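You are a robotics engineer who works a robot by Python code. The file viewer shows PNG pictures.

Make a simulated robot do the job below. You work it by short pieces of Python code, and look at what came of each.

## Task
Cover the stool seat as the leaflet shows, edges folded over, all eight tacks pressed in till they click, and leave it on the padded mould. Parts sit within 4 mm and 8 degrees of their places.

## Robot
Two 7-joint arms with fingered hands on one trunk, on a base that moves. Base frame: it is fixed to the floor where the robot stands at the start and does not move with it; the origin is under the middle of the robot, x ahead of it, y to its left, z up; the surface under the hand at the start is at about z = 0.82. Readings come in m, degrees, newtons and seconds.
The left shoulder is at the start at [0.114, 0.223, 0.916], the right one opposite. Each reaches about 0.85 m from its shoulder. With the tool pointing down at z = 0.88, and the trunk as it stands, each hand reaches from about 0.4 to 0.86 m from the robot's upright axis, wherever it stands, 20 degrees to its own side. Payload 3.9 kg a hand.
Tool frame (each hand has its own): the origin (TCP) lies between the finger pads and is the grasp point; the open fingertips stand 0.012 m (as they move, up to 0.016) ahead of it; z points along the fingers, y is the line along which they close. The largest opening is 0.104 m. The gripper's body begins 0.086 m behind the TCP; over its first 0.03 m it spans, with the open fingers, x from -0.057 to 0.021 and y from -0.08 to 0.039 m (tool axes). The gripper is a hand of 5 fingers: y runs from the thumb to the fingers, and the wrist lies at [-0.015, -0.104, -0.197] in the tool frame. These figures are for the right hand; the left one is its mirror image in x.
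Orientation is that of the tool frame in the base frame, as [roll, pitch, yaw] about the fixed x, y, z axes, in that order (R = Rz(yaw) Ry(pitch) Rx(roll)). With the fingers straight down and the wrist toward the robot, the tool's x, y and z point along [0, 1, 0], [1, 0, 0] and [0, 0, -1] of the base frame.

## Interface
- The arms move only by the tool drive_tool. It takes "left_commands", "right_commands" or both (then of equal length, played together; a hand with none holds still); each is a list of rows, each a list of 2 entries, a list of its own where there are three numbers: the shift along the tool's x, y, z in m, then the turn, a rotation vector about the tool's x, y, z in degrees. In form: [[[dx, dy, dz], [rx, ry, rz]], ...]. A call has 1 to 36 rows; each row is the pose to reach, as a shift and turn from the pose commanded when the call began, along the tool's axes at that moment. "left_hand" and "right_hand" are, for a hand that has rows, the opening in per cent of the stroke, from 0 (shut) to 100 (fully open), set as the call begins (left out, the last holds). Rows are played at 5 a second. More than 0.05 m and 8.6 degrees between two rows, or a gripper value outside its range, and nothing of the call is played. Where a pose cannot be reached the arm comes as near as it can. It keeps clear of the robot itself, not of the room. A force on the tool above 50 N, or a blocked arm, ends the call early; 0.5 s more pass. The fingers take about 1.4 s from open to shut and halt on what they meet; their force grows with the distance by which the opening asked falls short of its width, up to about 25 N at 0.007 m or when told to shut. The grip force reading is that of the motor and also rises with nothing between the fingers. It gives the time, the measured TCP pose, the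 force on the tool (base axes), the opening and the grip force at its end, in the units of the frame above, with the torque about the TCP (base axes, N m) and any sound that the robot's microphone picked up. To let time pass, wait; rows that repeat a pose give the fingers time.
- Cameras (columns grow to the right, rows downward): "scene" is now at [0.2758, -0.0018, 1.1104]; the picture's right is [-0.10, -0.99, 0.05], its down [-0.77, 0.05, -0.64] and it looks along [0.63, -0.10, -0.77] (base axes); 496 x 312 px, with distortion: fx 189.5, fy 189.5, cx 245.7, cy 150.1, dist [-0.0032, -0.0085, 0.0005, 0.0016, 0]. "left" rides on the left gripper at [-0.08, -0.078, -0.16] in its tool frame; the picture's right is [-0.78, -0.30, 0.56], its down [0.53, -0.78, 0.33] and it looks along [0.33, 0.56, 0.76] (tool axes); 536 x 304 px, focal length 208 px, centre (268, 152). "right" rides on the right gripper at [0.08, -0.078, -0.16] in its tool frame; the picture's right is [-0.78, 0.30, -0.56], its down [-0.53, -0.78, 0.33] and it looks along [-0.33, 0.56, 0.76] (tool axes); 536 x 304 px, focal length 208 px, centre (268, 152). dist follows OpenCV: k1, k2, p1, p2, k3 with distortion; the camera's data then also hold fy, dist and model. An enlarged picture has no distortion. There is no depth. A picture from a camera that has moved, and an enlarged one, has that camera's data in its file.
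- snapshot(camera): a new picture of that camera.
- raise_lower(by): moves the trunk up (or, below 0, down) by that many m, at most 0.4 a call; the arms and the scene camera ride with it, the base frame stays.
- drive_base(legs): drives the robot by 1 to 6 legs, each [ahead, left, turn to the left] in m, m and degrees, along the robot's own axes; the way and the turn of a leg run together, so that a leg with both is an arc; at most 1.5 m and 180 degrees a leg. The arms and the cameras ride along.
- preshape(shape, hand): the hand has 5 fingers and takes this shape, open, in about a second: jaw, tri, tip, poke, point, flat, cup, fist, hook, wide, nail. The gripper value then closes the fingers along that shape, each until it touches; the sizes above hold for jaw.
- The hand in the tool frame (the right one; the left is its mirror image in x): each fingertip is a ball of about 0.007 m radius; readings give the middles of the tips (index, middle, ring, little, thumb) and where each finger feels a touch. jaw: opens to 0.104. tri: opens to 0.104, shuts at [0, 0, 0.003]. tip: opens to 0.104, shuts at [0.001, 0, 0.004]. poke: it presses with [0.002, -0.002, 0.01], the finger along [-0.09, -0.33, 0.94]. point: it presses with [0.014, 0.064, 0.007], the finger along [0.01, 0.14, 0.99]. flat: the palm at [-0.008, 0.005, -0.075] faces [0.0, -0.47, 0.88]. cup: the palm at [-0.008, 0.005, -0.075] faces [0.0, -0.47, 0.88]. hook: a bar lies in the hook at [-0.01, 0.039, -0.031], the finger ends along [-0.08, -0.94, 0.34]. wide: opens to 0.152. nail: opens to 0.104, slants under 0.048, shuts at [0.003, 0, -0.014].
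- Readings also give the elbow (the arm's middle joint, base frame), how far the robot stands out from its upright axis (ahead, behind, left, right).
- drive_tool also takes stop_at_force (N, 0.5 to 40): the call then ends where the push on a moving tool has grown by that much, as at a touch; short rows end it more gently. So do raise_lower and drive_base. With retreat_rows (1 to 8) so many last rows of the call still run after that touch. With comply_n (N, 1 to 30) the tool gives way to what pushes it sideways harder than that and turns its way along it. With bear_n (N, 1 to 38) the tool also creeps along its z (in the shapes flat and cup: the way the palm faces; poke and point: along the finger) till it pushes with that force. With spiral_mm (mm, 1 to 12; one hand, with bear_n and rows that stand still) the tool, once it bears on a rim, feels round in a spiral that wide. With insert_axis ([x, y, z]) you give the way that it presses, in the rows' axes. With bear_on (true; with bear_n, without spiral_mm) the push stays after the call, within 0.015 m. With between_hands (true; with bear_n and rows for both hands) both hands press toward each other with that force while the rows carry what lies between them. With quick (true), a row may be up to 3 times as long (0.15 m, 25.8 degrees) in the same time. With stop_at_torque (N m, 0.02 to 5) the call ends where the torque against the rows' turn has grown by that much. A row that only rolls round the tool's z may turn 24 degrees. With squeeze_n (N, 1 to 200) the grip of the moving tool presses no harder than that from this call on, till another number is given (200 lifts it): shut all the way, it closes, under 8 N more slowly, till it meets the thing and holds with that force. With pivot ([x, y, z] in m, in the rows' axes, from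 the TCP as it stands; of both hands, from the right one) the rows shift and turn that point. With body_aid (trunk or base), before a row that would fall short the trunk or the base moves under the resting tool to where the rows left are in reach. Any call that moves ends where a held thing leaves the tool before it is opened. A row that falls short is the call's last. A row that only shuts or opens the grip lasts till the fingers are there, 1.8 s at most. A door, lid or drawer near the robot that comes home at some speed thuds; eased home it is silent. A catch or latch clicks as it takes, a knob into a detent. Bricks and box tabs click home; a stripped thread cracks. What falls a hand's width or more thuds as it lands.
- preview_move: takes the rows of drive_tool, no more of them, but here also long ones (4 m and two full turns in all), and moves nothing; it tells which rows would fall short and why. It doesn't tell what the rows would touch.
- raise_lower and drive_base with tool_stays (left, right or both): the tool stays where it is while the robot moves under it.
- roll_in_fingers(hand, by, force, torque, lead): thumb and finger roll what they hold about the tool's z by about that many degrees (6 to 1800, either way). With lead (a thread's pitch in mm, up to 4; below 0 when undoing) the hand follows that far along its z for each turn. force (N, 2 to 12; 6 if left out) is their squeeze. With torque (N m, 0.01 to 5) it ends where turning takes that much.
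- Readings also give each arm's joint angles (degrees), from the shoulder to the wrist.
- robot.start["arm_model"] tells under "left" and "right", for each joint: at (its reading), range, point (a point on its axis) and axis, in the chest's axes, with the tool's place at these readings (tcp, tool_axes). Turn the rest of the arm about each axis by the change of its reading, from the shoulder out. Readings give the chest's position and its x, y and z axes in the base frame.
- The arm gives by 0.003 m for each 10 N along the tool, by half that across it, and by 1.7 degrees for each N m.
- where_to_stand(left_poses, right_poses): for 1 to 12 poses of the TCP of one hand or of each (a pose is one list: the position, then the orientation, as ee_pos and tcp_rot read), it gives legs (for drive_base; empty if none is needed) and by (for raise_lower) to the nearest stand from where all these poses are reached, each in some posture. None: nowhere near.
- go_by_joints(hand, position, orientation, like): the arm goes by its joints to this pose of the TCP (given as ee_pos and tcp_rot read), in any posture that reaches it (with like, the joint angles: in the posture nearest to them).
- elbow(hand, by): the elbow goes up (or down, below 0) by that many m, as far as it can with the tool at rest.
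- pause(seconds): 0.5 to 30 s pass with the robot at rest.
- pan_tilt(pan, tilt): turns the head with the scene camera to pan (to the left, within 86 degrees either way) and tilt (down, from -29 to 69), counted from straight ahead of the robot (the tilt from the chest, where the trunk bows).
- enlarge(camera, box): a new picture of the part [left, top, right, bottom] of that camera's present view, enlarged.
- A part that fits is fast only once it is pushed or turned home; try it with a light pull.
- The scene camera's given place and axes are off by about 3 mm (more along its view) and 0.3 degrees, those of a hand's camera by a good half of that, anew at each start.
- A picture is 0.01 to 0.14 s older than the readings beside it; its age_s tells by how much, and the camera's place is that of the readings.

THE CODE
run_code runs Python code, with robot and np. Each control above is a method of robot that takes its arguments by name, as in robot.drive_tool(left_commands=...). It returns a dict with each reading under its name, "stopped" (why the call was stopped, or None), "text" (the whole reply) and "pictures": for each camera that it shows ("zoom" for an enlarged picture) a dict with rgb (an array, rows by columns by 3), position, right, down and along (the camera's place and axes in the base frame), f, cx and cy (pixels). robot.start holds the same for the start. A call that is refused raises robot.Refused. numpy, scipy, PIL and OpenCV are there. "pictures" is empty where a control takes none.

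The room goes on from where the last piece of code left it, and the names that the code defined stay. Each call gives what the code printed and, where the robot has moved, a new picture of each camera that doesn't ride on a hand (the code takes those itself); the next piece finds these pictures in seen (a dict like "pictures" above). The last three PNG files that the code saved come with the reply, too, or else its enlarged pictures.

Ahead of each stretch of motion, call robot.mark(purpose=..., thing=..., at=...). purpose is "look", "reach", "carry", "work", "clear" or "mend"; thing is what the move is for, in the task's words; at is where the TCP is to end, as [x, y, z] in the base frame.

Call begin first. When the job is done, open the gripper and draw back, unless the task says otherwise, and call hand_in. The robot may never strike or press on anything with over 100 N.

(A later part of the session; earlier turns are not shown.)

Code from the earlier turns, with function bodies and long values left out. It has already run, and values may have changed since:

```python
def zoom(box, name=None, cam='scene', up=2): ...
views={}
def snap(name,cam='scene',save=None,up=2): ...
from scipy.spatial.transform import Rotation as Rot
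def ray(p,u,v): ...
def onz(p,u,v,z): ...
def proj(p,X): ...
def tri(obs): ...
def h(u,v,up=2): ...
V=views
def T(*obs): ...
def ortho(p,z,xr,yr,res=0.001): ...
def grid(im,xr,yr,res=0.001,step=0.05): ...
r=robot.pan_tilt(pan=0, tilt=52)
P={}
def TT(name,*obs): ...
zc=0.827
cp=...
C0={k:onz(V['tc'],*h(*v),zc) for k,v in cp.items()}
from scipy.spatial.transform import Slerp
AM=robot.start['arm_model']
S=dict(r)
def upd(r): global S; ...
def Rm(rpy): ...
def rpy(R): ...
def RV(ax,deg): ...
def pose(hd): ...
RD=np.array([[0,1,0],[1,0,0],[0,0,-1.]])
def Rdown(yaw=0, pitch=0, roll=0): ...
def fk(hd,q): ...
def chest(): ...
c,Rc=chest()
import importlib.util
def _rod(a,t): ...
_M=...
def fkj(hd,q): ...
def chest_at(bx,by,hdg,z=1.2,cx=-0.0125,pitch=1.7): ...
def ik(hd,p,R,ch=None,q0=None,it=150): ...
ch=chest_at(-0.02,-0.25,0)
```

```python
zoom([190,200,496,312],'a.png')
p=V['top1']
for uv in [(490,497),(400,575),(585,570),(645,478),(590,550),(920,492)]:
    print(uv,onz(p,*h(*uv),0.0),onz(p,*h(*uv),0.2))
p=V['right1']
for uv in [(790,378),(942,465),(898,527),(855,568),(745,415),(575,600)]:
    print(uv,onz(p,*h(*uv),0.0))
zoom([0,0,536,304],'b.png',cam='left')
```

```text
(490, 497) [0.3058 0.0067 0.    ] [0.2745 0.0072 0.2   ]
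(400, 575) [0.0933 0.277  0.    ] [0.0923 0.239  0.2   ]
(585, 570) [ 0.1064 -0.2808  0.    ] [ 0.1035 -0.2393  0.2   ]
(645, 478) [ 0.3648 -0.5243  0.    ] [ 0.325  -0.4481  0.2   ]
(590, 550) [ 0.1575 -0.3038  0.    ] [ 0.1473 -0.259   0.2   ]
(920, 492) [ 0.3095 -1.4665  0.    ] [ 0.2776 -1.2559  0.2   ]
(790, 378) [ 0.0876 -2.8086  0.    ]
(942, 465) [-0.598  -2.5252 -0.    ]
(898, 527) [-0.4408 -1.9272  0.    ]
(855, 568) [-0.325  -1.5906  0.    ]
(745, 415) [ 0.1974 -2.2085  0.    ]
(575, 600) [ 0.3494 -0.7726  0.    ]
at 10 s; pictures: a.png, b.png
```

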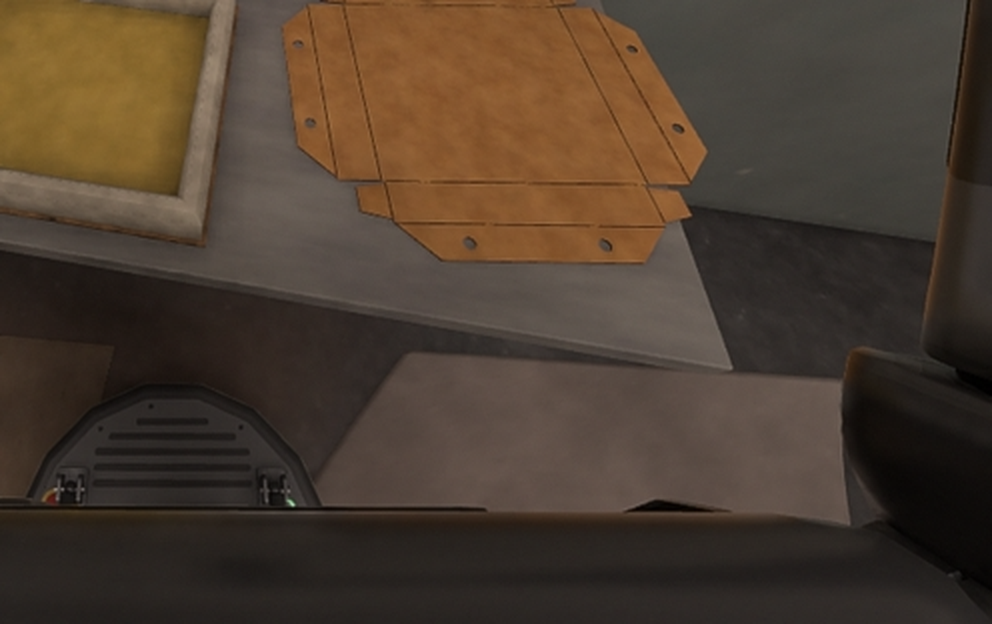

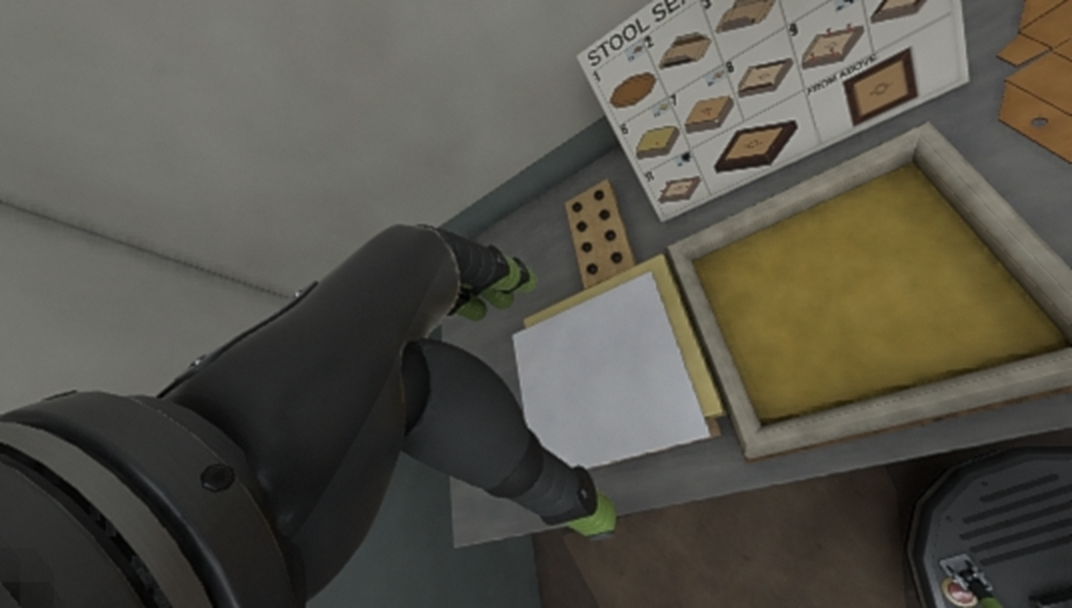

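```python
def IK(hd,p,R,ch=None,q0=None):
    o=ik(hd,p,R,ch,q0 if q0 is not None else [55,30,-65,80,70,-55,0]); return 'err %.3f m%3d q%s el%s wr%s'%(o['err'],o['marg'],o['q'].astype(int).tolist(),o['elbow'].tolist(),o['wrist'].tolist())
for bx,by in [(-0.10,-0.33),(-0.04,-0.30),(0.02,-0.33)]:
    ch=chest_at(bx,by,0);print(bx,by)
    for nm,hd,p_,R_ in [('near nail','right',[0.30,-0.41,0.83],Rdown(0)),('near p30','right',[0.31,-0.41,0.86],Rdown(0,30)),('near nail45','right',[0.31,-0.48,0.83],Rdown(45)),('near45 p30','right',[0.31,-0.48,0.86],Rdown(45,30)),('far nail','right',[0.715,-0.41,0.83],Rdown(0)),('far nail-20','right',[0.70,-0.41,0.87],Rdown(0,-20)),
       ('hold','left',[0.5,-0.28,0.84],Rdown(-45)),('Lwall','left',[0.5,-0.16,0.84],Rdown(-90)),('Rwall','right',[0.5,-0.58,0.84],Rdown(90))]:
        print('  ',nm,IK(hd,p_,R_,ch))

def interp(p0,R0,wps,step,ang):
    # list of (p,R) from (p0,R0) through waypoints, equal count per segment given
    pass
def rows_from(hd,poses,base=None):
    p0,R0=base if base is not None else pose(hd)
    return [[(R0.T@(np.array(p)-p0)).round(5).tolist(),np.degrees(Rot.from_matrix(R0.T@R).as_rotvec()).round(3).tolist()] for p,R in poses]
def seg(a,b,n,ease=False):
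    sl=Slerp([0,1],Rot.from_matrix([a[1],b[1]]));out=[]
    for i in range(1,n+1):
        t=i/n
        if ease: t=0.5*t+0.5*(3*t*t-2*t**3)
        out.append((np.array(a[0])*(1-t)+np.array(b[0])*t,sl(t).as_matrix()))
    return out
def nrows(a,b,step=0.035,ang=6.5):
    d=np.linalg.norm(np.array(a[0])-np.array(b[0]));t=np.degrees(np.linalg.norm(Rot.from_matrix(a[1].T@b[1]).as_rotvec()))
    return max(1,int(np.ceil(max(d/step,t/ang))))
def path(hd,wps,step=0.035,ang=6.5,start=None):
    a=start if start is not None else pose(hd);out=[]
    for w in wps:
        b=(np.array(w[0],float),w[1]); n=w[2] if len(w)>2 else nrows(a,b,step,ang)
        out+=seg(a,b,n);a=b
    return out
def resample(hd,ps,n):
    ps=[pose(hd)]+list(ps);out=[]
    for i in range(1,n+1):
        t=i*(len(ps)-1)/n;k=min(int(t),len(ps)-2);f=t-k
        out.append((np.array(ps[k][0])*(1-f)+np.array(ps[k+1][0])*f,Slerp([0,1],Rot.from_matrix([ps[k][1],ps[k+1][1]]))(f).as_matrix()))
    return out
def show(r,hands=('left','right')):
    print('t',r.get('clock'),'stopped:',r.get('stopped'))
    for hd in hands:
        print(' ',hd,r[hd+'_ee_pos'],r[hd+'_tcp_rot'],'F',r[hd+'_force'],'T',r[hd+'_torque'],'w',r[hd+'_width'],'g',r[hd+'_grip_force'],'q',[int(round(x)) for x in r[hd+'_joint angles']])
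    known=('clock','left_ee','left_tcp','left_force:','left_torque:','left_width','left_grip','left_shape','left_fingertips','left_joint','left_elbow','right_ee','right_tcp','right_force:','right_torque:','right_width','right_grip','right_shape','right_fingertips','right_joint','right_elbow','trunk travel','robot x','stands out','chest','head pan')
    for l in r['text'].split('\n'):
        if not l.startswith(known): print('   |',l)
def cmds(L=None,R=None):
    if L is not None and R is not None and len(L)!=len(R):
        n=max(len(L),len(R));L=resample('left',L,n);R=resample('right',R,n)
    a={}
    if L is not None: a['left_commands']=rows_from('left',L)
    if R is not None: a['right_commands']=rows_from('right',R)
    return a
def go(L=None,R=None,quiet=False,**kw):
    r=upd(robot.drive_tool(**cmds(L,R),**kw))
    if not quiet: show(r,[hd for hd,x in (('left',L),('right',R)) if x is not None])
    return r
def prev(L=None,R=None):
    print(robot.preview_move(**cmds(L,R))['text'])
def tips(hd):
    p,R=pose(hd);return p+np.array(S[hd+'_fingertips'])@R.T
def base_to(x,y,hdg,**kw):
    bx,by,bh=S['robot x, y, heading'];d=RV([0,0,1],-bh)@np.array([x-bx,y-by,0]);t=hdg-bh
    if abs(t)>0.5:
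        a=np.radians(t);M=np.array([[np.sin(a),-(1-np.cos(a))],[1-np.cos(a),np.sin(a)]])/a;d=np.linalg.solve(M,d[:2])
    r=upd(robot.drive_base(legs=[[float(d[0]),float(d[1]),float(t)]],**kw));print('base',r['robot x, y, heading'],r['stopped']);return r
```

```text
-0.1 -0.33
   near nail err 0.000 m 23 q[44, 35, -77, 121, 17, -89, 78] el[0.13, -0.72, 1.01] wr[0.2, -0.43, 1.03]
   near p30 err 0.000 m 18 q[-1, 21, -45, 126, -36, -68, 54] el[-0.06, -0.65, 0.89] wr[0.12, -0.43, 0.98]
   near nail45 err 0.000 m 28 q[38, 54, -62, 116, 51, -52, 13] el[0.06, -0.8, 1.04] wr[0.25, -0.56, 1.03]
   near45 p30 err 0.000 m 25 q[15, 64, -50, 119, 36, -13, 17] el[-0.02, -0.84, 1.05] wr[0.19, -0.62, 0.98]
   far nail err 0.114 m 11 q[70, -3, -96, 13, 72, -38, 30] el[0.23, -0.51, 1.09] wr[0.51, -0.44, 1.0]
   far nail-20 err 0.154 m 11 q[75, -3, -77, 13, 64, -62, 20] el[0.24, -0.51, 1.13] wr[0.53, -0.44, 1.07]
   hold err 0.000 m 42 q[57, 19, -64, 66, 62, -53, -6] el[0.2, -0.01, 1.05] wr[0.44, -0.2, 1.04]
   Lwall err 0.000 m 28 q[64, 16, -52, 30, 90, -80, -87] el[0.22, -0.03, 1.08] wr[0.52, -0.06, 1.04]
   Rwall err 0.000 m 13 q[68, 18, -47, 15, 87, -86, -101] el[0.22, -0.63, 1.1] wr[0.52, -0.68, 1.04]
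-0.04 -0.3
   near nail err 0.000 m 11 q[33, 41, -72, 133, 10, -93, 77] el[0.13, -0.72, 0.99] wr[0.2, -0.43, 1.03]
   near p30 err 0.000 m  8 q[-11, 29, -46, 136, -41, -68, 58] el[-0.05, -0.67, 0.91] wr[0.12, -0.43, 0.98]
   near nail45 err 0.000 m 17 q[30, 65, -60, 127, 47, -48, 17] el[0.07, -0.81, 1.07] wr[0.25, -0.56, 1.03]
   near45 p30 err 0.000 m 17 q[-8, 72, -34, 127, 18, -6, 33] el[-0.01, -0.83, 1.08] wr[0.19, -0.62, 0.98]
   far nail err 0.036 m 11 q[71, -2, -88, 13, 67, -39, 25] el[0.29, -0.49, 1.1] wr[0.58, -0.43, 1.02]
   far nail-20 err 0.083 m 11 q[75, -2, -74, 13, 63, -64, 17] el[0.3, -0.49, 1.13] wr[0.59, -0.43, 1.08]
   hold err 0.000 m 45 q[54, 22, -68, 82, 53, -56, 10] el[0.24, 0.04, 1.03] wr[0.44, -0.2, 1.04]
   Lwall err 0.000 m 42 q[56, 28, -59, 62, 93, -73, -69] el[0.24, 0.07, 1.05] wr[0.51, -0.06, 1.04]
   Rwall err 0.000 m 33 q[57, 39, -56, 53, 100, -82, -86] el[0.21, -0.71, 1.07] wr[0.52, -0.68, 1.04]
0.02 -0.33
   near nail err 0.000 m  5 q[-2, 22, -49, 139, -15, -99, 49] el[0.06, -0.65, 0.89] wr[0.2, -0.43, 1.03]
   near p30 err 0.000 m  6 q[-19, 26, -54, 138, -56, -70, 59] el[-0.03, -0.68, 0.9] wr[0.12, -0.43, 0.98]
   near nail45 err 0.000 m  7 q[23, 65, -62, 137, 33, -53, 29] el[0.12, -0.84, 1.06] wr[0.25, -0.56, 1.03]
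   near45 p30 err 0.000 m  8 q[-21, 71, -31, 136, -20, -13, 63] el[0.02, -0.86, 1.08] wr[0.19, -0.62, 0.98]
   far nail err 0.000 m 29 q[64, 6, -67, 39, 37, -53, 39] el[0.34, -0.56, 1.07] wr[0.61, -0.43, 1.03]
   far nail-20 err 0.022 m 14 q[75, -4, -70, 16, 60, -67, 21] el[0.36, -0.51, 1.13] wr[0.65, -0.43, 1.09]
   hold err 0.000 m 45 q[49, 32, -68, 99, 48, -58, 17] el[0.27, 0.06, 1.03] wr[0.44, -0.2, 1.04]
   Lwall err 0.000 m 45 q[50, 40, -59, 81, 94, -70, -63] el[0.25, 0.1, 1.05] wr[0.51, -0.06, 1.04]
   Rwall err 0.000 m 40 q[49, 48, -55, 77, 100, -75, -74] el[0.23, -0.78, 1.06] wr[0.52, -0.68, 1.04]
at 10 s; pictures: none, as the robot has not moved
```

```python
robot.mark(purpose="reach", thing="cover, near edge", at=[0.30,-0.40,0.90])
r=base_to(-0.07,-0.33,0)
show(r)
r=upd(robot.preshape(shape='nail',hand='right'))
print(r['right_fingertips'],r['right_width'])
r=upd(robot.go_by_joints(hand='right',position=[0.30,-0.40,0.92],orientation=rpy(Rdown(0,0)).tolist(),like=[44,35,-77,121,17,-89,78]))
show(r,['right'])
print(r['right_fingertips'],r['right_elbow'],r['chest position'])
snap('rh2','right',save='a.png')
```

```text
base [-0.0648, -0.3253, 0.2] None
t 13.1 stopped: None
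  left [0.3138, 0.0108, 1.3014] [180.0, -0.2, 90.4] F [0.1, 0.2, 0.5] T [0.0, 0.03, -0.01] w 0.1039 g 0.0 q [109, 61, -48, 107, 87, -116, 42]
  right [0.4838, -0.3567, 1.3653] [180.0, 0.0, 90.3] F [0.7, 1.2, 0.6] T [0.01, 0.01, 0.01] w 0.1038 g 0.1 q [127, 10, -79, 56, -97, 98, -135]
[[0.0011, 0.0575, 0.0026], [-0.0082, -0.0036, -0.0417], [-0.0248, -0.0082, -0.0502], [-0.0363, -0.009, -0.0552], [0.0004, -0.0595, 0.0015]] 0.1031
t 20.1 stopped: None
  right [0.2998, -0.3996, 0.9199] [179.7, 0.2, 89.9] F [0.0, -0.3, -0.3] T [-0.01, 0.0, -0.01] w 0.104 g 0.1 q [63, 36, -81, 135, 30, -101, 88]
[[-0.0003, 0.0578, 0.0021], [-0.0094, -0.0043, -0.0463], [-0.0248, -0.0062, -0.0544], [-0.0366, -0.0085, -0.0606], [0.0001, -0.0608, 0.0029]] [0.1939, -0.7212, 1.0677] [-0.0818, -0.3153, 1.2014]
at 20 s; pictures: scene, a.png
```

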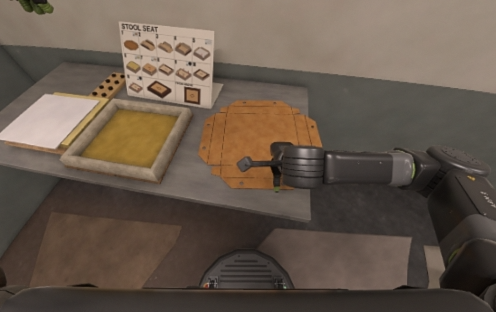

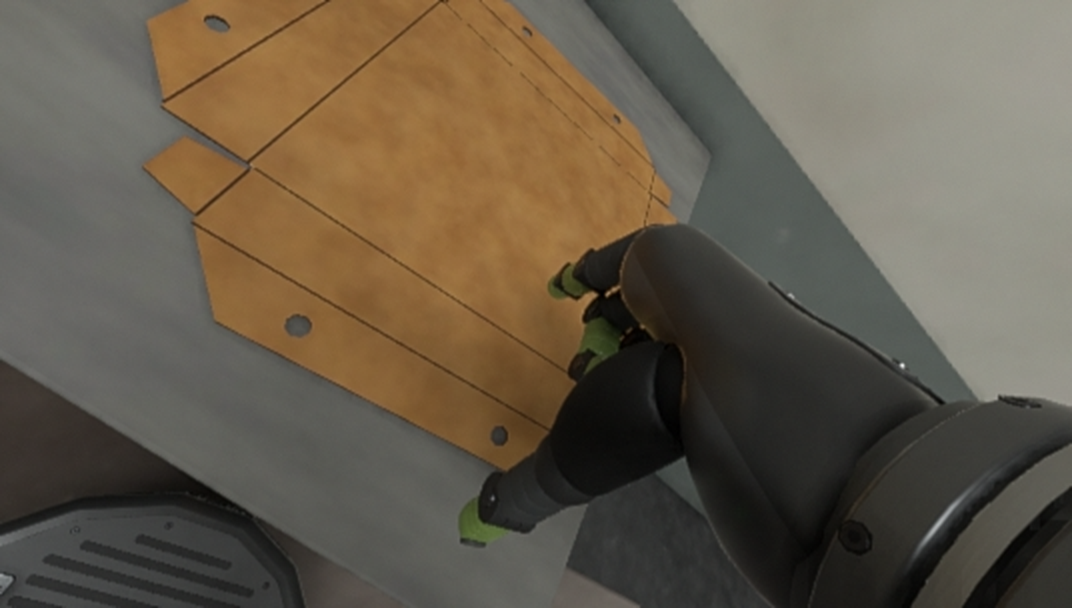

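```python
robot.mark(purpose="reach", thing="cover, middle panel", at=[0.50,-0.29,0.84])
L=path('left',[([0.47,-0.24,1.0],Rdown(-40)),([0.50,-0.29,0.865],Rdown(-45))],step=0.04)
R=path('right',[([0.295,-0.40,0.87],Rdown(0),len(L))])
prev(L,R)
r=go(L,R,left_hand=35,right_hand=40)
print(r['right_fingertips'],r['left_fingertips'])
snap('rh3','right',save='a.png');snap('lh3','left',save='b.png')
```

```text
every row is in reach
left fingertips at the last pose, as now bent (base frame): [[0.536, -0.337, 0.861], [0.548, -0.326, 0.86], [0.561, -0.314, 0.864], [0.57, -0.302, 0.883], [0.457, -0.25, 0.862]]
right fingertips at the last pose, as now bent (base frame): [[0.353, -0.4, 0.868], [0.291, -0.409, 0.917], [0.288, -0.425, 0.925], [0.287, -0.436, 0.931], [0.235, -0.4, 0.868]]
t 24.3 stopped: None
  left [0.5006, -0.291, 0.8646] [-179.8, 0.1, 45.0] F [0.5, -0.7, 0.2] T [0.02, -0.03, -0.01] w 0.0374 g 0.0 q [68, 24, -78, 79, 62, -52, 10]
  right [0.2947, -0.4002, 0.8709] [-179.8, 0.0, 89.8] F [-0.6, 0.1, 0.5] T [0.02, 0.0, -0.01] w 0.0411 g 0.0 q [57, 36, -85, 132, 22, -96, 89]
   | left joints allow a turn about the tool's z of: [70.0, -130.0]
   | right joints allow a turn about the tool's z of: [70.0, -260.0]
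[[0.0004, 0.0274, -0.0139], [-0.0094, -0.0043, -0.0463], [-0.0248, -0.0062, -0.0544], [-0.0366, -0.0085, -0.0606], [0.0012, -0.0292, -0.0145]] [[-0.0066, 0.0248, 0.0033], [0.0109, 0.0246, 0.004], [0.0275, 0.0259, -0.0003], [0.0426, 0.0282, -0.0117], [0.0002, -0.0259, 0.0033]]
at 24 s; pictures: scene, a.png, b.png
```

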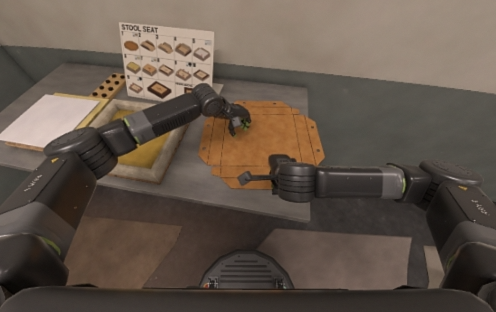

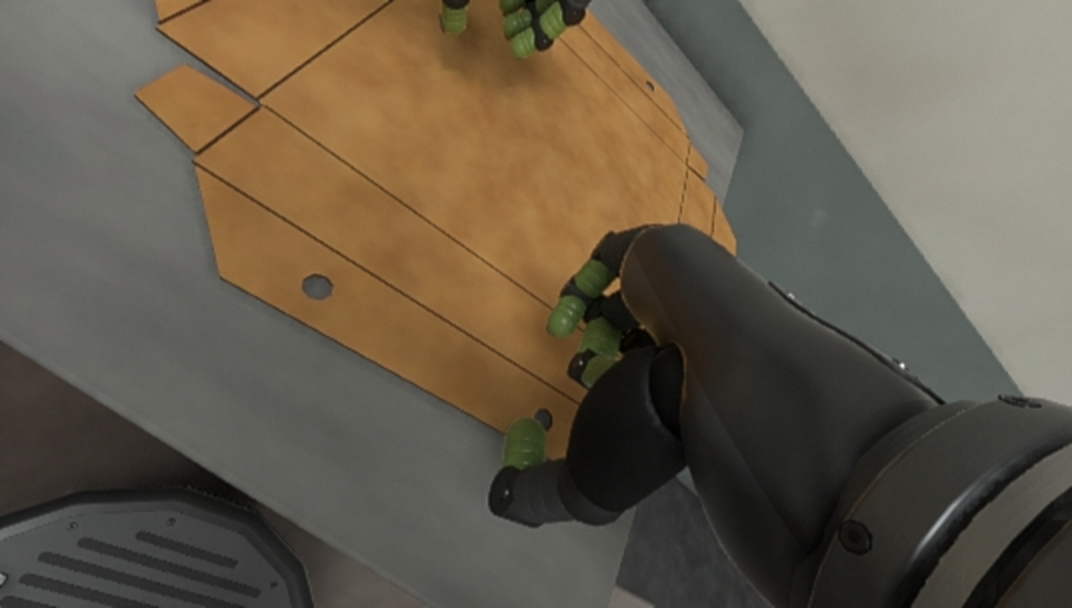

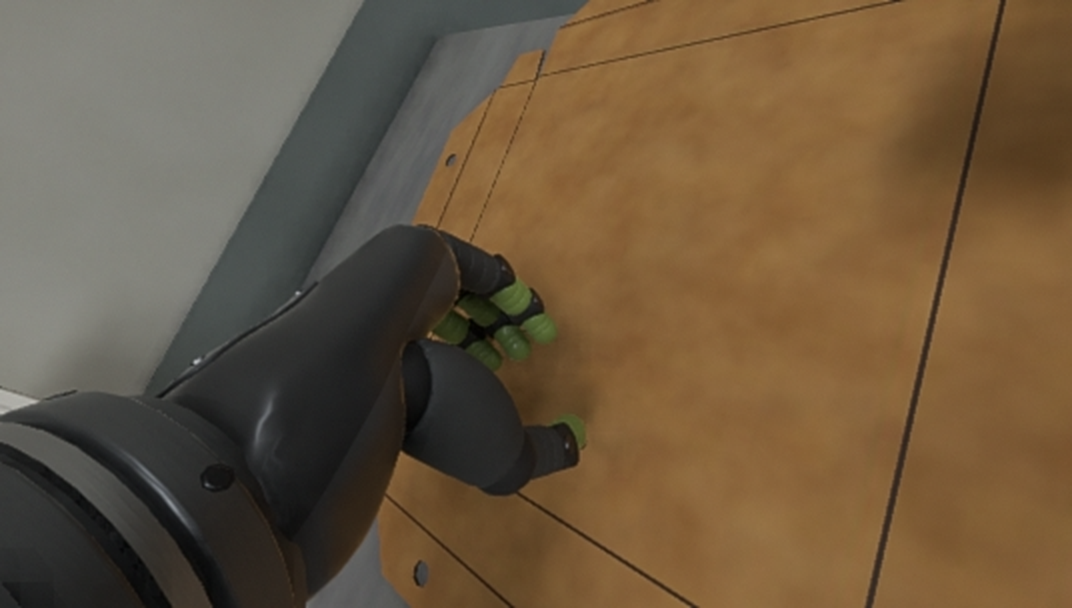

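```python
views['zn1']=zoom([220,190,310,270],'a.png',cam='right');views['zn2']=zoom([255,110,335,190],'b.png',cam='right')
p=views['rh3']
print(proj(p,tips('right'))*2)
for uv in [(221,277),(500,432),(317,286),(260,102),(194,161)]:
    print(uv,onz(p,*h(*uv),0.826))
print('NL',T(('rh3',260,102,2),('lh3',518,493,2)), T(('rh3',260,102,2),('rh2',250,165,2),('tc',296,438,2),('zr4',433,504,2)))
```

```text
[[565.2232 325.6377]
 [615.5057 381.8173]
 [659.3311 401.8872]
 [693.5072 419.7767]
 [527.2422 440.0279]]
(221, 277) [ 0.2841 -0.2677  0.826 ]
(500, 432) [ 0.282  -0.4144  0.826 ]
(317, 286) [ 0.3019 -0.299   0.826 ]
(260, 102) [ 0.3714 -0.2259  0.826 ]
(194, 161) [ 0.3237 -0.2285  0.826 ]
NL (array([ 0.6668, -0.1067,  0.5131]), [0.0583, 0.0583]) (array([ 0.373 , -0.2265,  0.8272]), [0.0021, 0.0005, 0.0017, 0.001])
at 24 s; pictures: a.png, b.png
```

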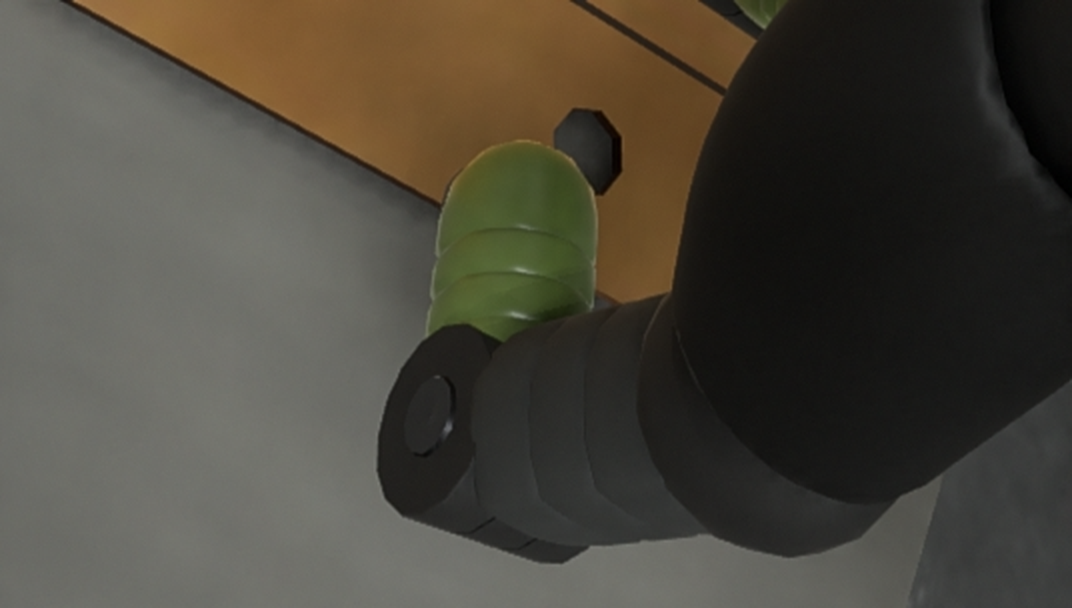

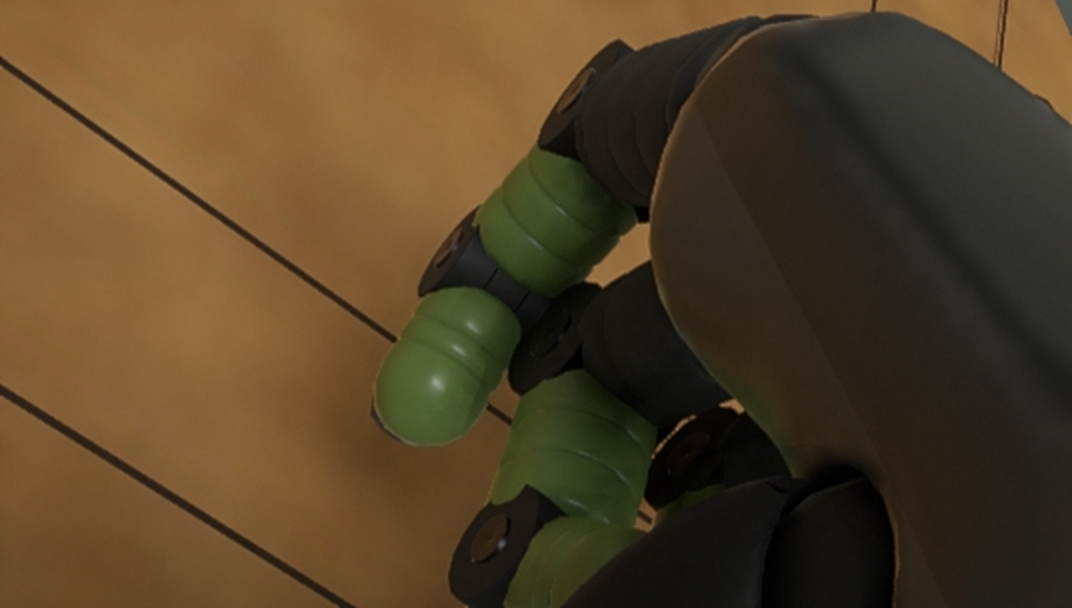

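```python
def tcp_for(pt,R,off): return np.array(pt,float)-R@np.array(off,float)
TH=np.array([0.0012,-0.0292,-0.0145]);IX=np.array([0.0004,0.0274,-0.0139])
Rn=Rdown(-0.7,6)
L=path('left',[([0.50,-0.29,0.843],Rdown(-45),4)])
R=path('right',[(tcp_for([0.271,-0.40,0.841],Rn,TH),Rn,4)])
r=go(L,R)
robot.mark(purpose="work", thing="cover, hold the middle panel", at=[0.50,-0.29,0.836])
r=go(L=[pose('left')]*4,bear_n=7,bear_on=True)
print(tips('left'))
robot.mark(purpose="work", thing="cover, fold the near side up", at=[0.36,-0.40,0.88])
r=go(R=[pose('right')]*4,bear_n=2)
print(tips('right'))
snap('rh4','right',save='a.png');views['zn1']=zoom([220,180,310,260],'b.png',cam='right')
```

```text
t 25.5 stopped: None
  left [0.499, -0.2898, 0.843] [179.9, -0.2, 44.8] F [0.2, -0.1, -0.1] T [0.01, 0.05, -0.02] w 0.0374 g 0.0 q [66, 24, -78, 78, 61, -50, 10]
  right [0.3005, -0.4011, 0.829] [174.3, 0.0, 89.5] F [-0.2, -0.3, 0.1] T [0.02, 0.01, 0.0] w 0.0412 g 0.1 q [53, 37, -92, 128, 7, -92, 93]
   | left joints allow a turn about the tool's z of: [60.0, -130.0]
   | right joints allow a turn about the tool's z of: [30.0, -80.0]
t 26.6 stopped: None
  left [0.4995, -0.2905, 0.8354] [179.8, -0.2, 44.8] F [-1.6, 0.6, 6.2] T [0.09, 0.12, -0.03] w 0.0381 g 0.0 q [65, 23, -78, 77, 60, -48, 9]
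   | left_mean force: [-0.17, 0.09, 1.6]
   | left_still pressing with: 7
   | left_touch: [[-0.0093, 0.0259, 0.0126], -, -, -, [-0.0043, -0.0296, 0.0118]]
   | right_mean force: [-0.16, -0.01, -0.15]
   | left joints allow a turn about the tool's z of: [60.0, -130.0]
[[ 0.5123 -0.3127  0.8322]
 [ 0.5246 -0.3003  0.8315]
 [ 0.5373 -0.2895  0.8359]
 [ 0.5495 -0.2805  0.8473]
 [ 0.4804 -0.272   0.8319]]
t 27.9 stopped: None
  right [0.3014, -0.4016, 0.8267] [174.4, 0.0, 89.5] F [-0.8, 0.4, 0.0] T [0.0, -0.01, 0.0] w 0.0412 g 0.0 q [53, 37, -92, 128, 7, -91, 93]
   | left_mean force: [-0.57, 0.51, 7.21]
   | left_still pressing with: 7
   | left_touch: [-, [0.0067, 0.0236, 0.0124], -, -, [-0.0047, -0.0303, 0.0127]]
   | right_mean force: [-0.1, 0.09, 0.07]
   | right joints allow a turn about the tool's z of: [30.0, -80.0]
[[ 0.3273 -0.4014  0.8432]
 [ 0.2925 -0.4109  0.8724]
 [ 0.2897 -0.4263  0.8802]
 [ 0.2867 -0.4381  0.8862]
 [ 0.2709 -0.4001  0.8383]]
at 28 s; pictures: scene, a.png, b.png
```

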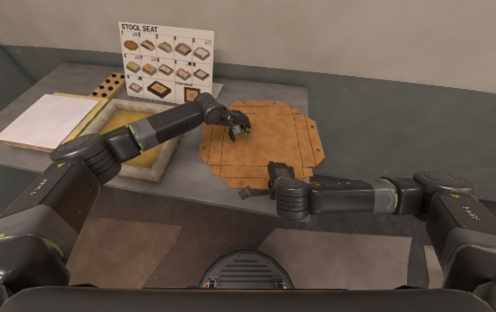

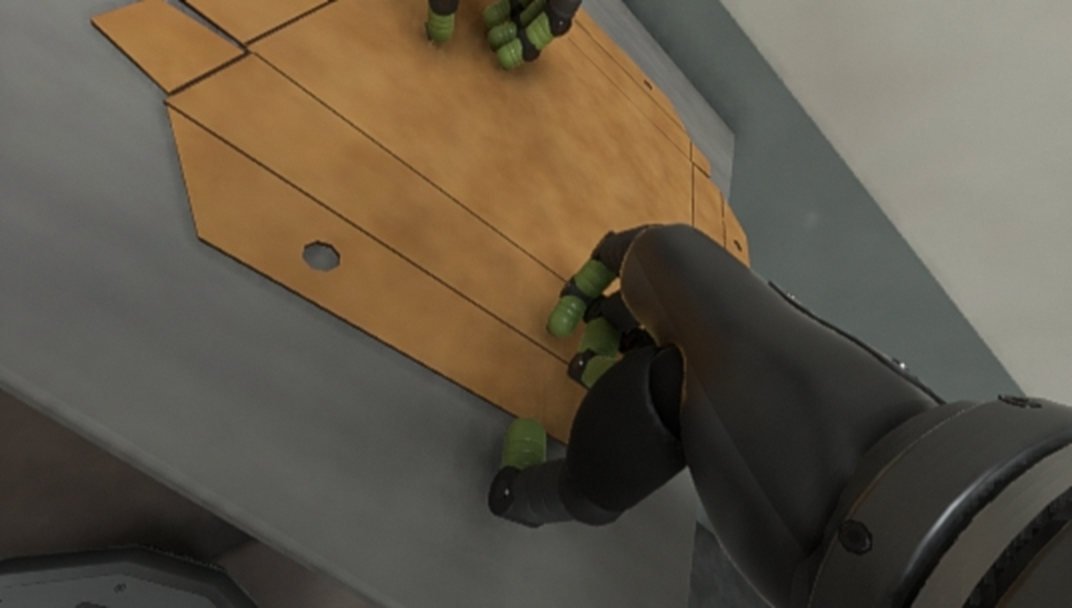

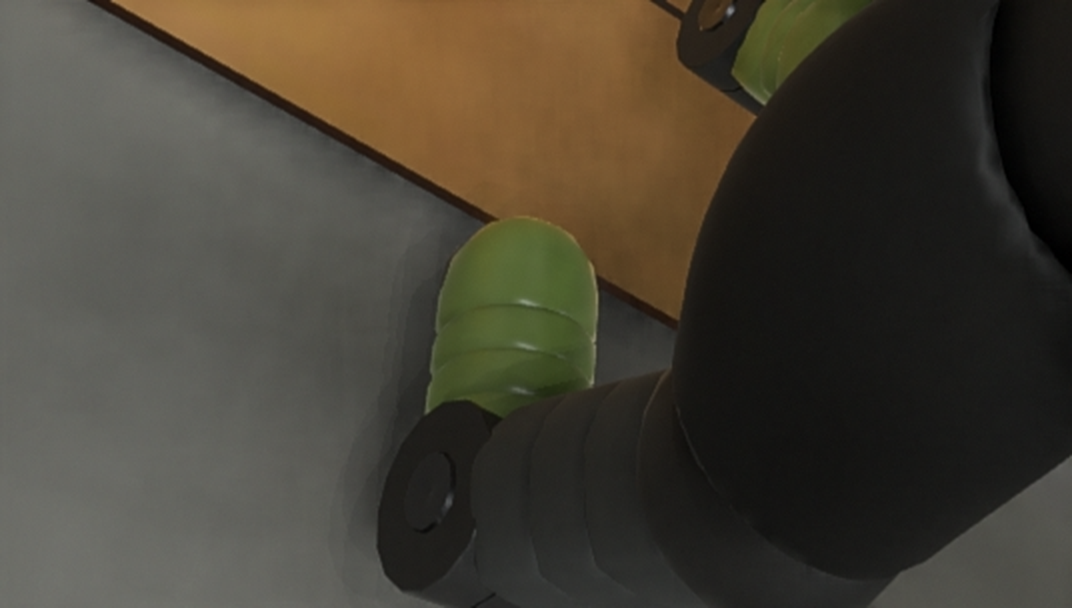

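```python
p0,R0=pose('right')
r=go(R=path('right',[(p0+[0,0,-0.012],Rn,6)]),stop_at_force=2)
print(tips('right'))
views['zn1']=zoom([220,180,310,260],'b.png',cam='right')
p=views['zn1']
for uv in [(200,70),(400,180)]: print(onz(p,*h(*uv),0.821))
```

```text
t 29.7 stopped: stopped in row 6 (right hand): the force on the tool changed by as much as was asked; the commanded pose now lies on the row's line, as far along as the tool got
  right [0.3005, -0.4021, 0.8165] [173.9, 0.0, 89.6] F [-0.6, 0.0, 0.7] T [-0.02, 0.02, 0.03] w 0.0413 g 0.1 q [52, 36, -93, 127, 5, -90, 93]
   | left_still pressing with: 7
   | left_touch: [-, -, -, -, [-0.0047, -0.0297, 0.0118]]
   | right_touch: [-, -, -, -, [-0.0034, -0.0309, -0.0067]]
   | right joints allow a turn about the tool's z of: [30.0, -80.0]
   | stopped in row 6 (right hand): the force on the tool changed by as much as was asked; the commanded pose now lies on the row's line, as far along as the tool got
[[ 0.3263 -0.4019  0.8332]
 [ 0.2912 -0.4114  0.8621]
 [ 0.2884 -0.4268  0.8699]
 [ 0.2854 -0.4386  0.8759]
 [ 0.27   -0.4009  0.8284]]
[ 0.2775 -0.3621  0.821 ]
[ 0.2775 -0.3872  0.821 ]
at 30 s; pictures: scene, b.png
```

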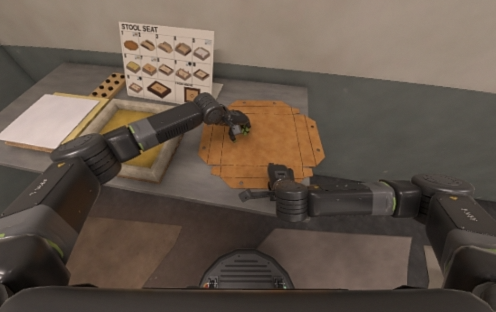

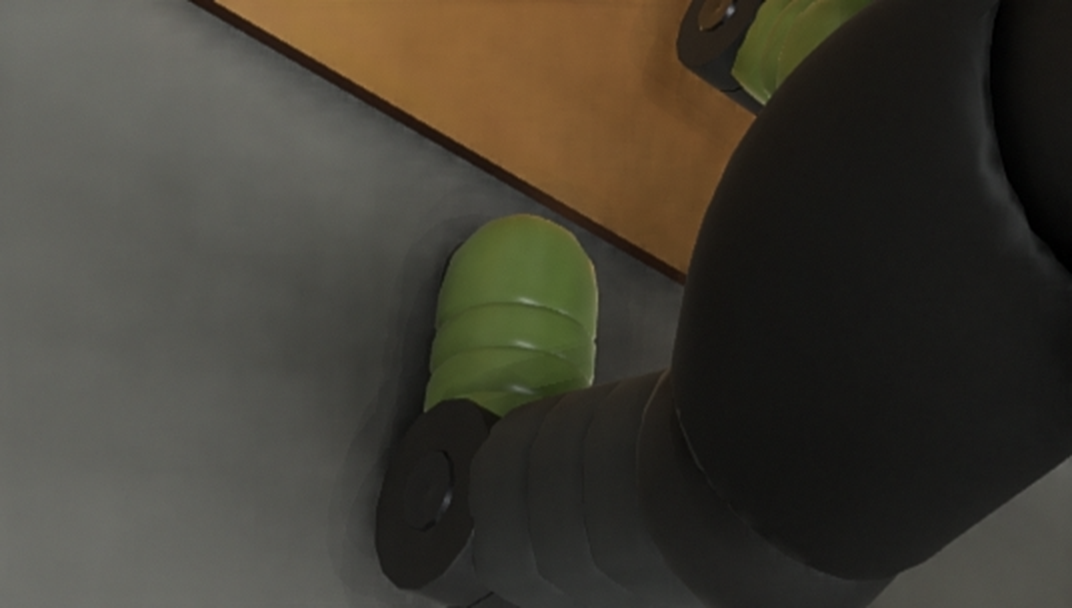

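```python
for uv in [(300,62),(560,215)]: print(onz(p,*h(*uv),0.821))
p0,R0=pose('right')
r=go(R=path('right',[(p0+[0.016,0,0],R0,8)]),bear_n=2)
print(tips('right'))
snap('rh4','right',save='a.png');views['zn1']=zoom([220,180,310,260],'b.png',cam='right')
```

```text
[ 0.2838 -0.3718  0.821 ]
[ 0.2831 -0.4076  0.821 ]
t 31.8 stopped: None
  right [0.3162, -0.4017, 0.8159] [174.0, 0.1, 89.7] F [-4.6, -1.5, 1.3] T [-0.02, 0.04, 0.04] w 0.0416 g 0.1 q [52, 36, -92, 124, 7, -88, 92]
   | left_still pressing with: 7
   | left_touch: [-, -, -, -, [-0.0013, -0.0277, 0.0123]]
   | right_touch: [-, -, -, -, [-0.0033, -0.0261, -0.0072]]
   | right joints allow a turn about the tool's z of: [80.0, -80.0]
[[ 0.342  -0.4014  0.8326]
 [ 0.307  -0.411   0.8615]
 [ 0.3042 -0.4263  0.8694]
 [ 0.3012 -0.4381  0.8753]
 [ 0.2845 -0.4003  0.8277]]
at 32 s; pictures: scene, a.png, b.png
```

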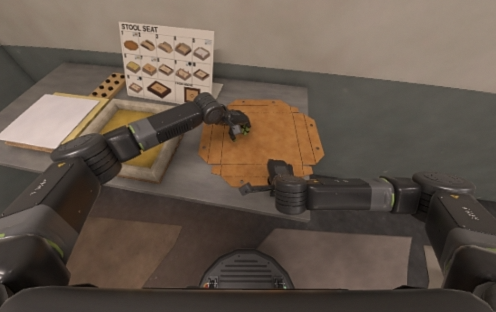

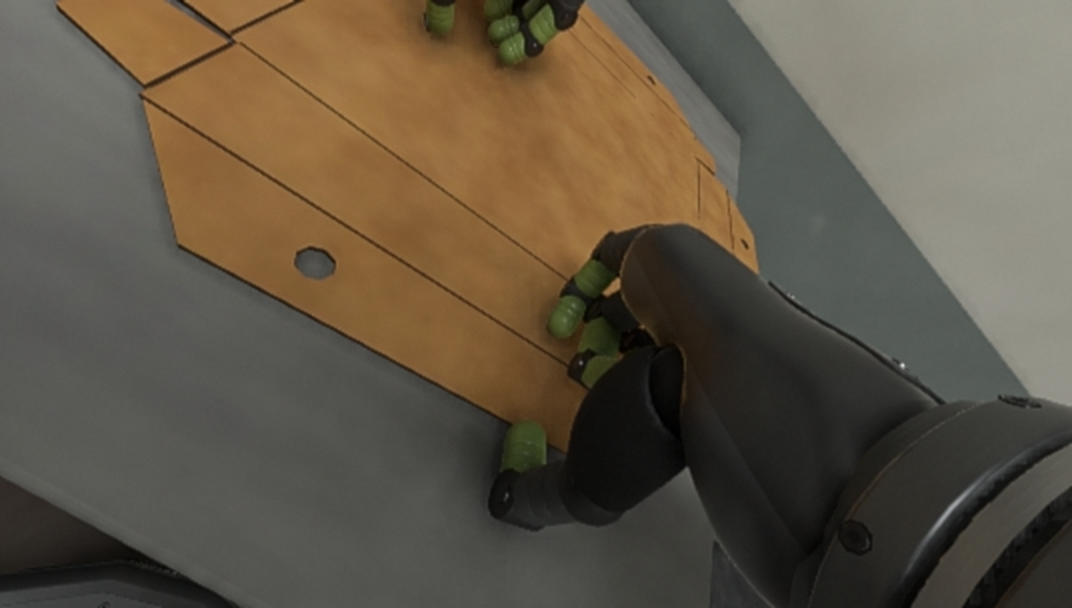

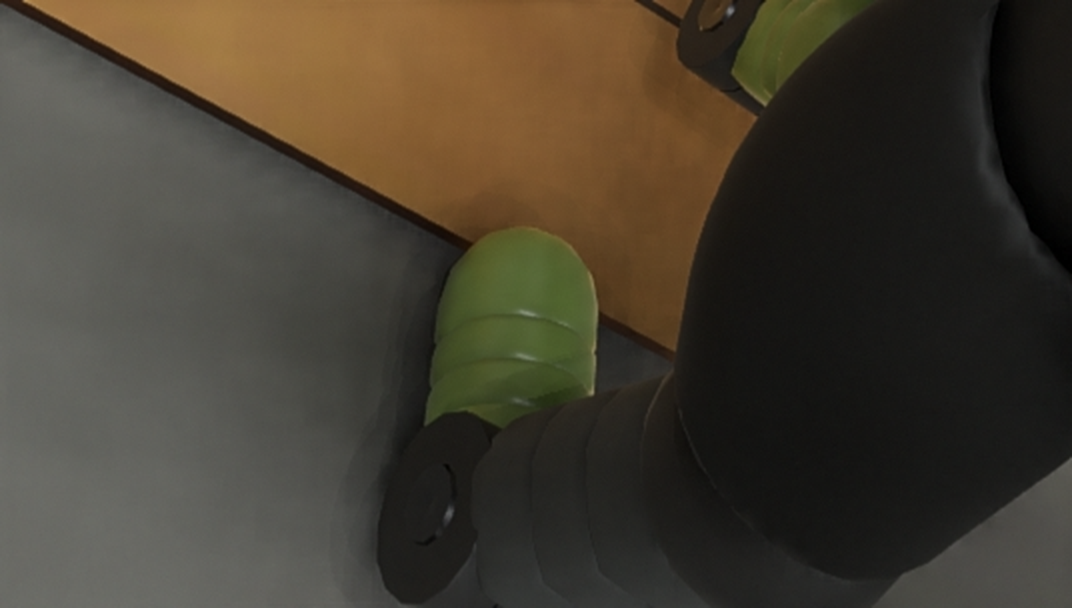

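```python
p=views['zn1']
for uv in [(100,52),(460,242),(640,335)]: print(onz(p,*h(*uv),0.821))
p=views['rh4']
for uv in [(236,41),(565,280),(314,262),(179,244)]: print(onz(p,*h(*uv),0.822))
p0,R0=pose('right')
r=go(R=path('right',[(p0+[0.0005,0,0.005],R0,2),(p0+[0.0015,0,0.012],R0,3)]))
print(tips('right'))
snap('rh4','right',save='a.png');views['zn1']=zoom([220,180,310,260],'b.png',cam='right')
```

```text
[ 0.2885 -0.3522  0.821 ]
[ 0.2889 -0.3963  0.821 ]
[ 0.2893 -0.4217  0.821 ]
[ 0.3774 -0.227   0.822 ]
[ 0.3773 -0.4032  0.822 ]
[ 0.3072 -0.3014  0.822 ]
[ 0.2888 -0.2695  0.822 ]
t 33.2 stopped: None
  right [0.317, -0.4019, 0.8267] [174.0, 0.0, 89.6] F [-3.8, -1.7, 0.4] T [0.01, -0.02, -0.01] w 0.0422 g 0.0 q [53, 37, -91, 126, 8, -89, 91]
   | left_still pressing with: 7
   | left_touch: [-, -, -, -, [-0.0041, -0.0285, 0.0121]]
   | right_touch: [-, -, -, -, [-0.0024, -0.0227, -0.0072]]
   | right joints allow a turn about the tool's z of: [70.0, -80.0]
[[ 0.3428 -0.4017  0.8434]
 [ 0.3078 -0.4112  0.8723]
 [ 0.305  -0.4266  0.8802]
 [ 0.302  -0.4384  0.8861]
 [ 0.2873 -0.4007  0.8391]]
at 33 s; pictures: scene, a.png, b.png
```

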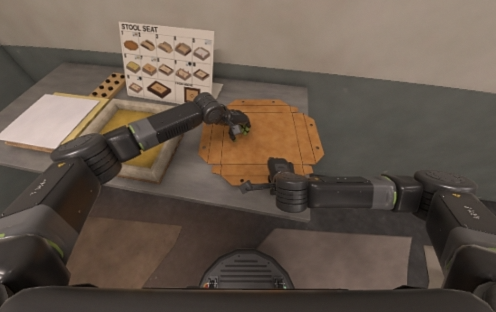

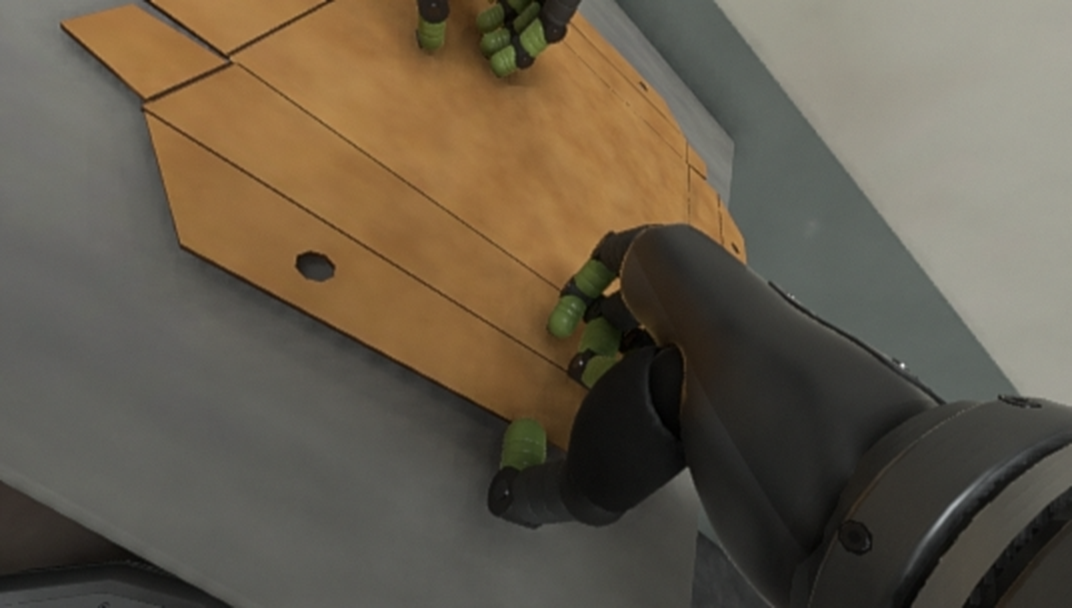

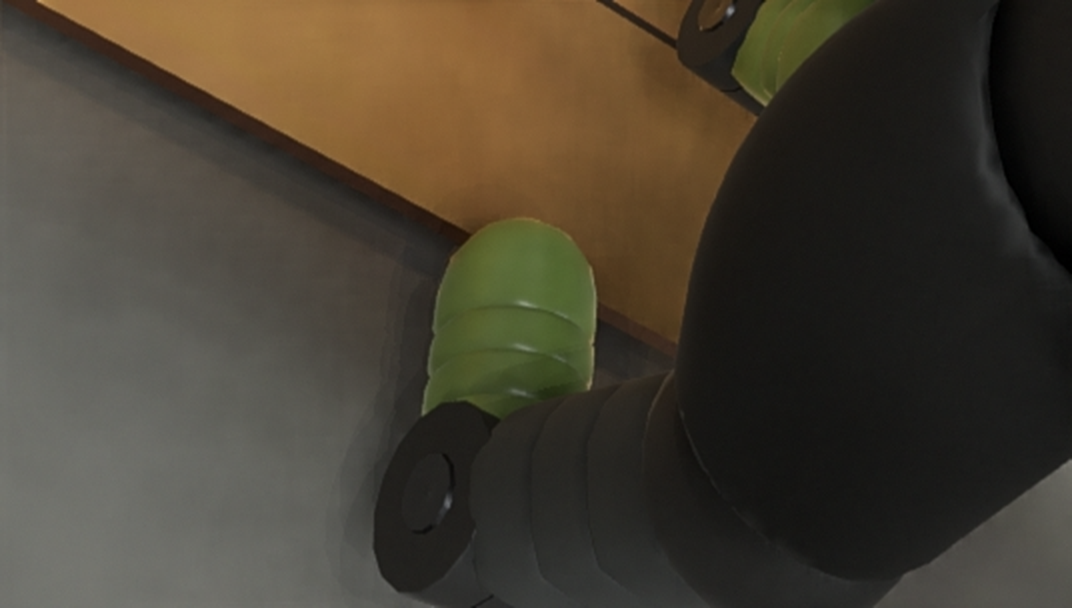

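```python
p=views['rh4']
for uv in [(230,61),(143,107),(181,246),(315,265),(62,24)]: print(uv,onz(p,*h(*uv),0.822),onz(p,*h(*uv),0.827),onz(p,*h(*uv),0.832))
views['zn2']=zoom([15,0,195,150],'a.png',cam='right')
snap('lh4','left',save='b.png')
zoom([205,140,330,215],'c.png')
```

```text
(230, 61) [ 0.3789 -0.2245  0.822 ] [ 0.3738 -0.2276  0.827 ] [ 0.3688 -0.2307  0.832 ]
(143, 107) [ 0.3347 -0.2243  0.822 ] [ 0.3311 -0.2274  0.827 ] [ 0.3275 -0.2305  0.832 ]
(181, 246) [ 0.2954 -0.2653  0.822 ] [ 0.293  -0.2671  0.827 ] [ 0.2907 -0.2689  0.832 ]
(315, 265) [ 0.3146 -0.2999  0.822 ] [ 0.3116 -0.3005  0.827 ] [ 0.3087 -0.3012  0.832 ]
(62, 24) [ 0.3463 -0.1902  0.822 ] [ 0.3423 -0.1944  0.827 ] [ 0.3383 -0.1986  0.832 ]
at 33 s; pictures: a.png, b.png, c.png
```

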